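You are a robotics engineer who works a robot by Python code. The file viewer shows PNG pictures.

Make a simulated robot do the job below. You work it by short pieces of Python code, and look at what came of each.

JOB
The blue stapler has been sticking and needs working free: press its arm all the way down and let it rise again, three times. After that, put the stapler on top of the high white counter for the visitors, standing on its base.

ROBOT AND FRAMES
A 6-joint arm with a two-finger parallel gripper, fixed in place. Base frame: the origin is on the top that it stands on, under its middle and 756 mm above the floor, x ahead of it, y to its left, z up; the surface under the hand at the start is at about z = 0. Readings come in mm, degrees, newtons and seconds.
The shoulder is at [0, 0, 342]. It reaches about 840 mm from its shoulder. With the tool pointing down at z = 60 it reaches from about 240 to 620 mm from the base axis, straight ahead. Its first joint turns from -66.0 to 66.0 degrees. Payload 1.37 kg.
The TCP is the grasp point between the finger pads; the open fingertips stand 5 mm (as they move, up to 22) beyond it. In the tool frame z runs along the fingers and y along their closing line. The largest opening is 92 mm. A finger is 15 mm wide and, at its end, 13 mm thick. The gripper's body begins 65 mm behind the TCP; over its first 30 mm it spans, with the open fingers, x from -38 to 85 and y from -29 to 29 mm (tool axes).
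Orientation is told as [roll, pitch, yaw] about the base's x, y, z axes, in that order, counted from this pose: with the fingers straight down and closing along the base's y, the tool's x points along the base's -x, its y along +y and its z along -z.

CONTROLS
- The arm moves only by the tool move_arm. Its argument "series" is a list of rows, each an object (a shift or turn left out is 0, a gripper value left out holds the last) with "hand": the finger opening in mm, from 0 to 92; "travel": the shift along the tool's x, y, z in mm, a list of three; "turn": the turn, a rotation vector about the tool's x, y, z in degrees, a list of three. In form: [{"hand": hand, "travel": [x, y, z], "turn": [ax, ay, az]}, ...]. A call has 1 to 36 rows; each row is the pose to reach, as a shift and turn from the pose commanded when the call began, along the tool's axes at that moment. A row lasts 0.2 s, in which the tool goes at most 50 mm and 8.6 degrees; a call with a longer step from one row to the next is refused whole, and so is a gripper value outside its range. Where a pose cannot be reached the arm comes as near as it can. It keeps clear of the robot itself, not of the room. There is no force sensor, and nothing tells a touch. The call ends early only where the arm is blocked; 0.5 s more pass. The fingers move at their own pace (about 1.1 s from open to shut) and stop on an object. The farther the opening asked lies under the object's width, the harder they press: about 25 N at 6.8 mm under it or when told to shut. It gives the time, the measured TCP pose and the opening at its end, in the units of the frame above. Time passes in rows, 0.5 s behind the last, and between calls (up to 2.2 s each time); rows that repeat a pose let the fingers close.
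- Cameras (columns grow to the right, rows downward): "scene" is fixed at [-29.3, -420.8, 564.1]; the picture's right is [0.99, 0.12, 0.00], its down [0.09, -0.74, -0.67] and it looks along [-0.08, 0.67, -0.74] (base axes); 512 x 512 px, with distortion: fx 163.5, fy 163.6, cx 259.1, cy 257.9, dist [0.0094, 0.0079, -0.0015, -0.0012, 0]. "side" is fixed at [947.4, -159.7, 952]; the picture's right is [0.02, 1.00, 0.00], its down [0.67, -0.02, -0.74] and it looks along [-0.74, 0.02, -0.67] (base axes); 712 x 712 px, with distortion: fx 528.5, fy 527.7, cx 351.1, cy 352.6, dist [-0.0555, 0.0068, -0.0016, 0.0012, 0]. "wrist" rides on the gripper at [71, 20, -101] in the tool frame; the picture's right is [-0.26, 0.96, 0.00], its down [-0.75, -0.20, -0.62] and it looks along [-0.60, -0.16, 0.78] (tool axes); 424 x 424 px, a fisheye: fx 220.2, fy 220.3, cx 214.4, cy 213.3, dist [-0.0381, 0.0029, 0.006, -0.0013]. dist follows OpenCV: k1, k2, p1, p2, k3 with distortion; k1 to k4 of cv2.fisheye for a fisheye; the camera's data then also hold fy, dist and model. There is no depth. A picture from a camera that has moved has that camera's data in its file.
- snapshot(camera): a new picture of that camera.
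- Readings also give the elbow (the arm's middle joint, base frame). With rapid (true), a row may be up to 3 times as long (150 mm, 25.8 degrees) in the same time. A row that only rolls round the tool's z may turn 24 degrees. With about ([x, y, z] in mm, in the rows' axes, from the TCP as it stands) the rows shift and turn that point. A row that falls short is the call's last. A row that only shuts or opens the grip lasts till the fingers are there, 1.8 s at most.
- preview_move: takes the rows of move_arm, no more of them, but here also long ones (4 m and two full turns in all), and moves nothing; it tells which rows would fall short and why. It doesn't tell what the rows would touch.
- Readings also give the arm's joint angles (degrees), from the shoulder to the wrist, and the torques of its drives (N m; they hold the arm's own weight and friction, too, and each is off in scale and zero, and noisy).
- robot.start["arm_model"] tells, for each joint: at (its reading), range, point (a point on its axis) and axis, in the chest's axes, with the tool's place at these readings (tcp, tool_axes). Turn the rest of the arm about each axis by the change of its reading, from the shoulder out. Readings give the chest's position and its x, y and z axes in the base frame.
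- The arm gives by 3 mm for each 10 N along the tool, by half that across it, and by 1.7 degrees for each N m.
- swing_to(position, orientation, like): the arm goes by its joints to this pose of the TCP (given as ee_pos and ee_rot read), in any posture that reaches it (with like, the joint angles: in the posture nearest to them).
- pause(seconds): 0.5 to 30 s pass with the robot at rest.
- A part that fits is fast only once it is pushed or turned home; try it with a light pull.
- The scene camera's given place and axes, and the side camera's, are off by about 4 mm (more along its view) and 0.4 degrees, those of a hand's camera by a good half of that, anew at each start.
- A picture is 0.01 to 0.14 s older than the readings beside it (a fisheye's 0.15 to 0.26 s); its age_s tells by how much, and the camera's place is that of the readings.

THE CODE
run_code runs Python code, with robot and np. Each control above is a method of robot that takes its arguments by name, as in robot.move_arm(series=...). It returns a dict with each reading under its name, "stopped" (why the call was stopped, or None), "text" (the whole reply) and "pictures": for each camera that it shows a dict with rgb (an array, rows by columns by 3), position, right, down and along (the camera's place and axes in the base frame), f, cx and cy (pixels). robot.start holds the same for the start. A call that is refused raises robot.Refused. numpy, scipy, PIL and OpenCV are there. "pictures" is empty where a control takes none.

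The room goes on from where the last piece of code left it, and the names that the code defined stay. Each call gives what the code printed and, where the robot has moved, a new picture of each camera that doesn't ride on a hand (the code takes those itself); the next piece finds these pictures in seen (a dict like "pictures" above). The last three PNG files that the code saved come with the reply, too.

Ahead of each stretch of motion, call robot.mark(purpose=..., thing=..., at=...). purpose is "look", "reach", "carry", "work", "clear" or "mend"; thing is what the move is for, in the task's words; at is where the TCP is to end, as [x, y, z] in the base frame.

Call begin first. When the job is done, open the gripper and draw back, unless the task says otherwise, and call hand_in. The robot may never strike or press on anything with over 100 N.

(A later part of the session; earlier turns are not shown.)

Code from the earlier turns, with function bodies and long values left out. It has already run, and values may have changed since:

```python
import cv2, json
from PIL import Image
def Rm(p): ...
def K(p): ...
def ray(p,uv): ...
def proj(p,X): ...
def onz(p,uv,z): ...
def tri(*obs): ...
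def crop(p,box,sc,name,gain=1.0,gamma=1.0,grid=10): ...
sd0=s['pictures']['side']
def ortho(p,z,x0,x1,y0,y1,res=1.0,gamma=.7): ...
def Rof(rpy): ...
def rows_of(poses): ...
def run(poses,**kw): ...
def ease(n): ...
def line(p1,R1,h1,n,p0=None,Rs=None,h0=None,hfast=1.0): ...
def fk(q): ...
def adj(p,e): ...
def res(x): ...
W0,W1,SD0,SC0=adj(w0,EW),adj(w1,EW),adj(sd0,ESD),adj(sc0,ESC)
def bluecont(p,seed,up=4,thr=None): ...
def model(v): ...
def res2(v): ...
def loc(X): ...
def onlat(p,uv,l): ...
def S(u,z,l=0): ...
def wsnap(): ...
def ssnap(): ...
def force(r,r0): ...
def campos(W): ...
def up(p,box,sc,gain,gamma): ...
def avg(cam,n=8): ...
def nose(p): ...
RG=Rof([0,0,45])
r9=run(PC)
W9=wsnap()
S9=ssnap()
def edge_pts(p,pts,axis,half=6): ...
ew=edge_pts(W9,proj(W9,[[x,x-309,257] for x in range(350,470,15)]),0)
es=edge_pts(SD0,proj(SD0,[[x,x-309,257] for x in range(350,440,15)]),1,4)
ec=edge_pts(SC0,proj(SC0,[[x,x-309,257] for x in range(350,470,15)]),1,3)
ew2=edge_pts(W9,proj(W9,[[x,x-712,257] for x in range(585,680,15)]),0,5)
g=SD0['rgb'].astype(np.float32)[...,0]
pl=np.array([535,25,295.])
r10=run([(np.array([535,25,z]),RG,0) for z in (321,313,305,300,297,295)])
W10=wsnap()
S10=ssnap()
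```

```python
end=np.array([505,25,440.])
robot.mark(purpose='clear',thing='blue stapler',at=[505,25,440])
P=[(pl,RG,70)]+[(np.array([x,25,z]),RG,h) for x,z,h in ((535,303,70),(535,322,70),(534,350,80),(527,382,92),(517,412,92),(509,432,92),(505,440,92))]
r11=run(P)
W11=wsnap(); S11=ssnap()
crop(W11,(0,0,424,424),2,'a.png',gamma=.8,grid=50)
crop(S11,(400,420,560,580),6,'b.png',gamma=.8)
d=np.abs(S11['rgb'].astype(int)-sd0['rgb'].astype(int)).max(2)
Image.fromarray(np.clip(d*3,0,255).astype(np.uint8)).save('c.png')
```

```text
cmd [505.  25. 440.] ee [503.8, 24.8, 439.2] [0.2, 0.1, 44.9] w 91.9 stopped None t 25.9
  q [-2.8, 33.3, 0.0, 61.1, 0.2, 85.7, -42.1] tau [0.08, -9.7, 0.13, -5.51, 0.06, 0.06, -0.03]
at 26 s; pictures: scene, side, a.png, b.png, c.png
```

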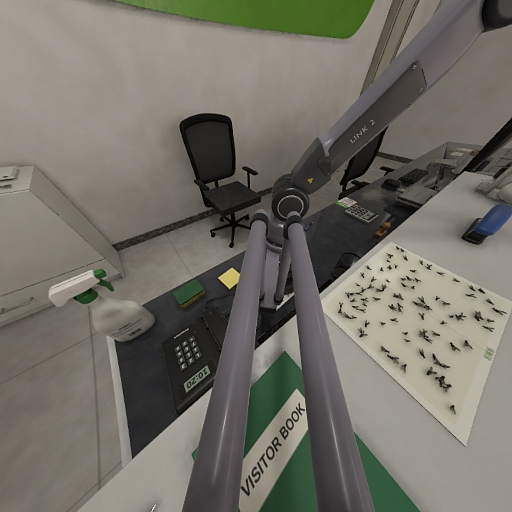

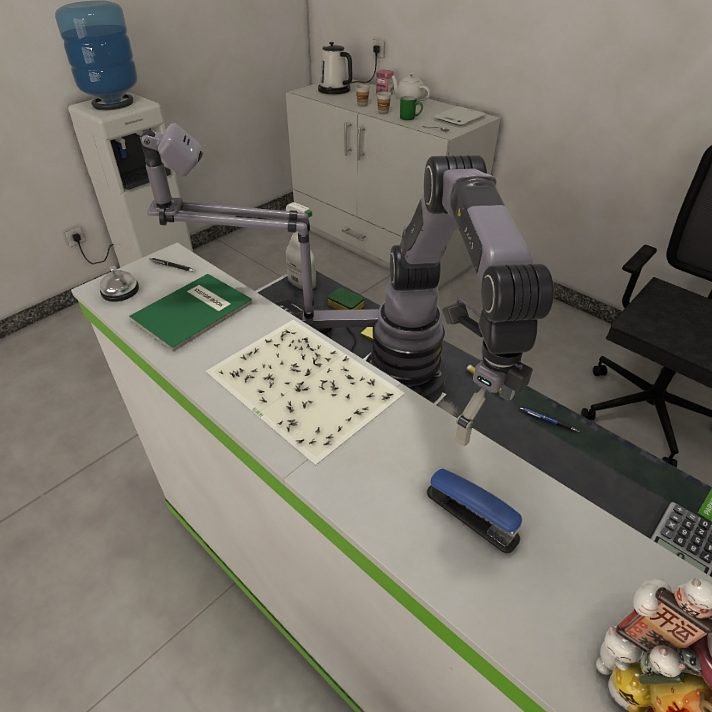

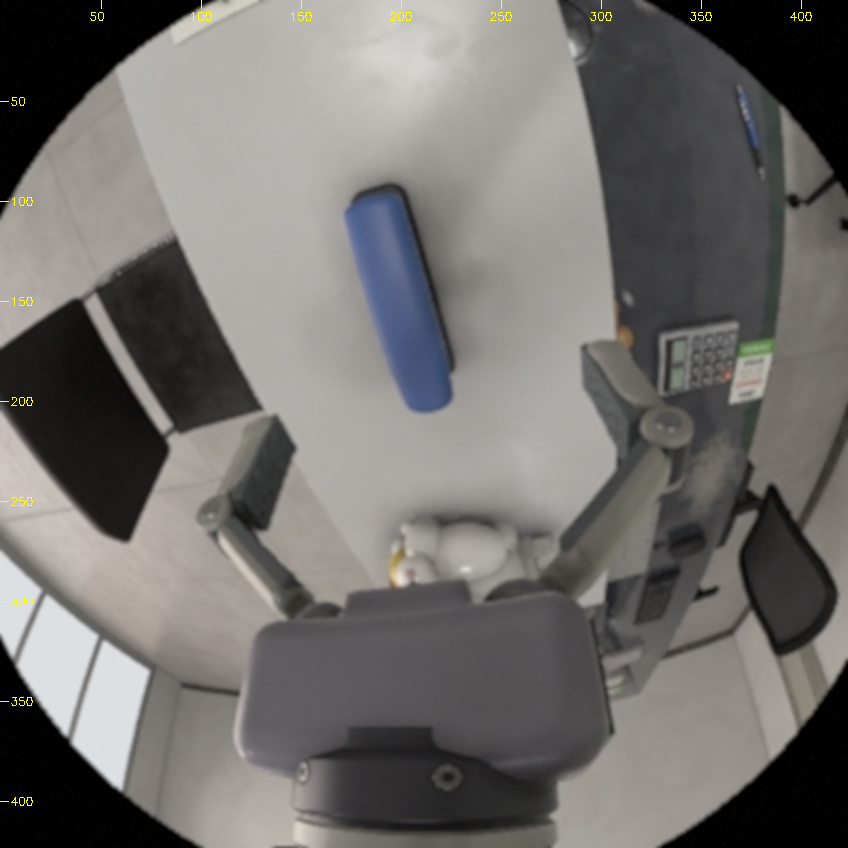

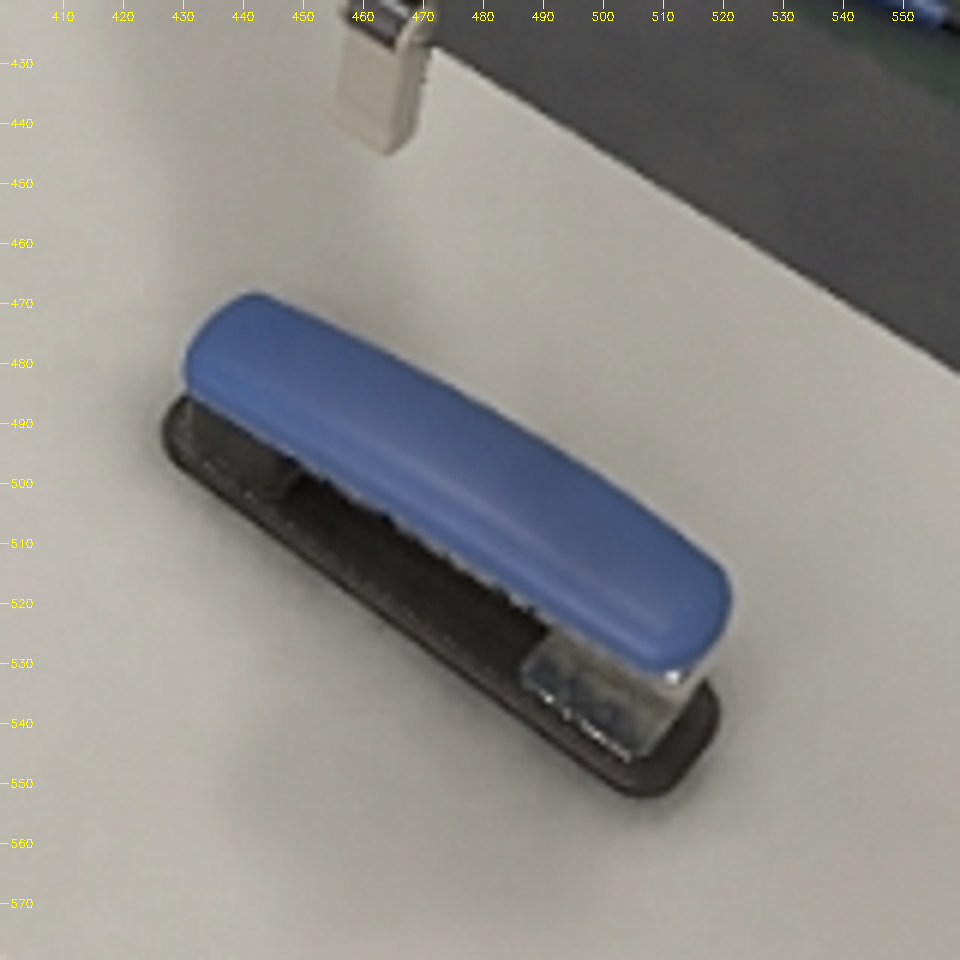

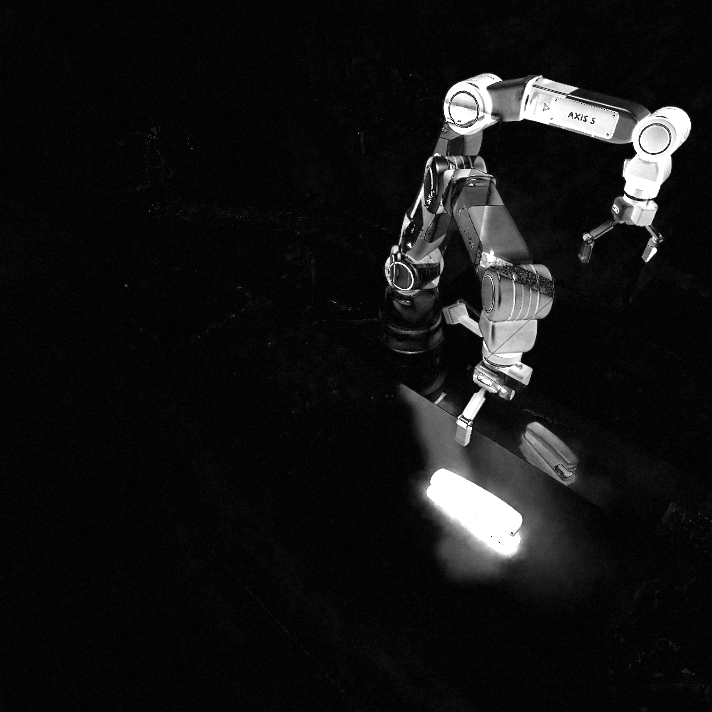

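Request:
hand_in()

```text
Handed in.
```

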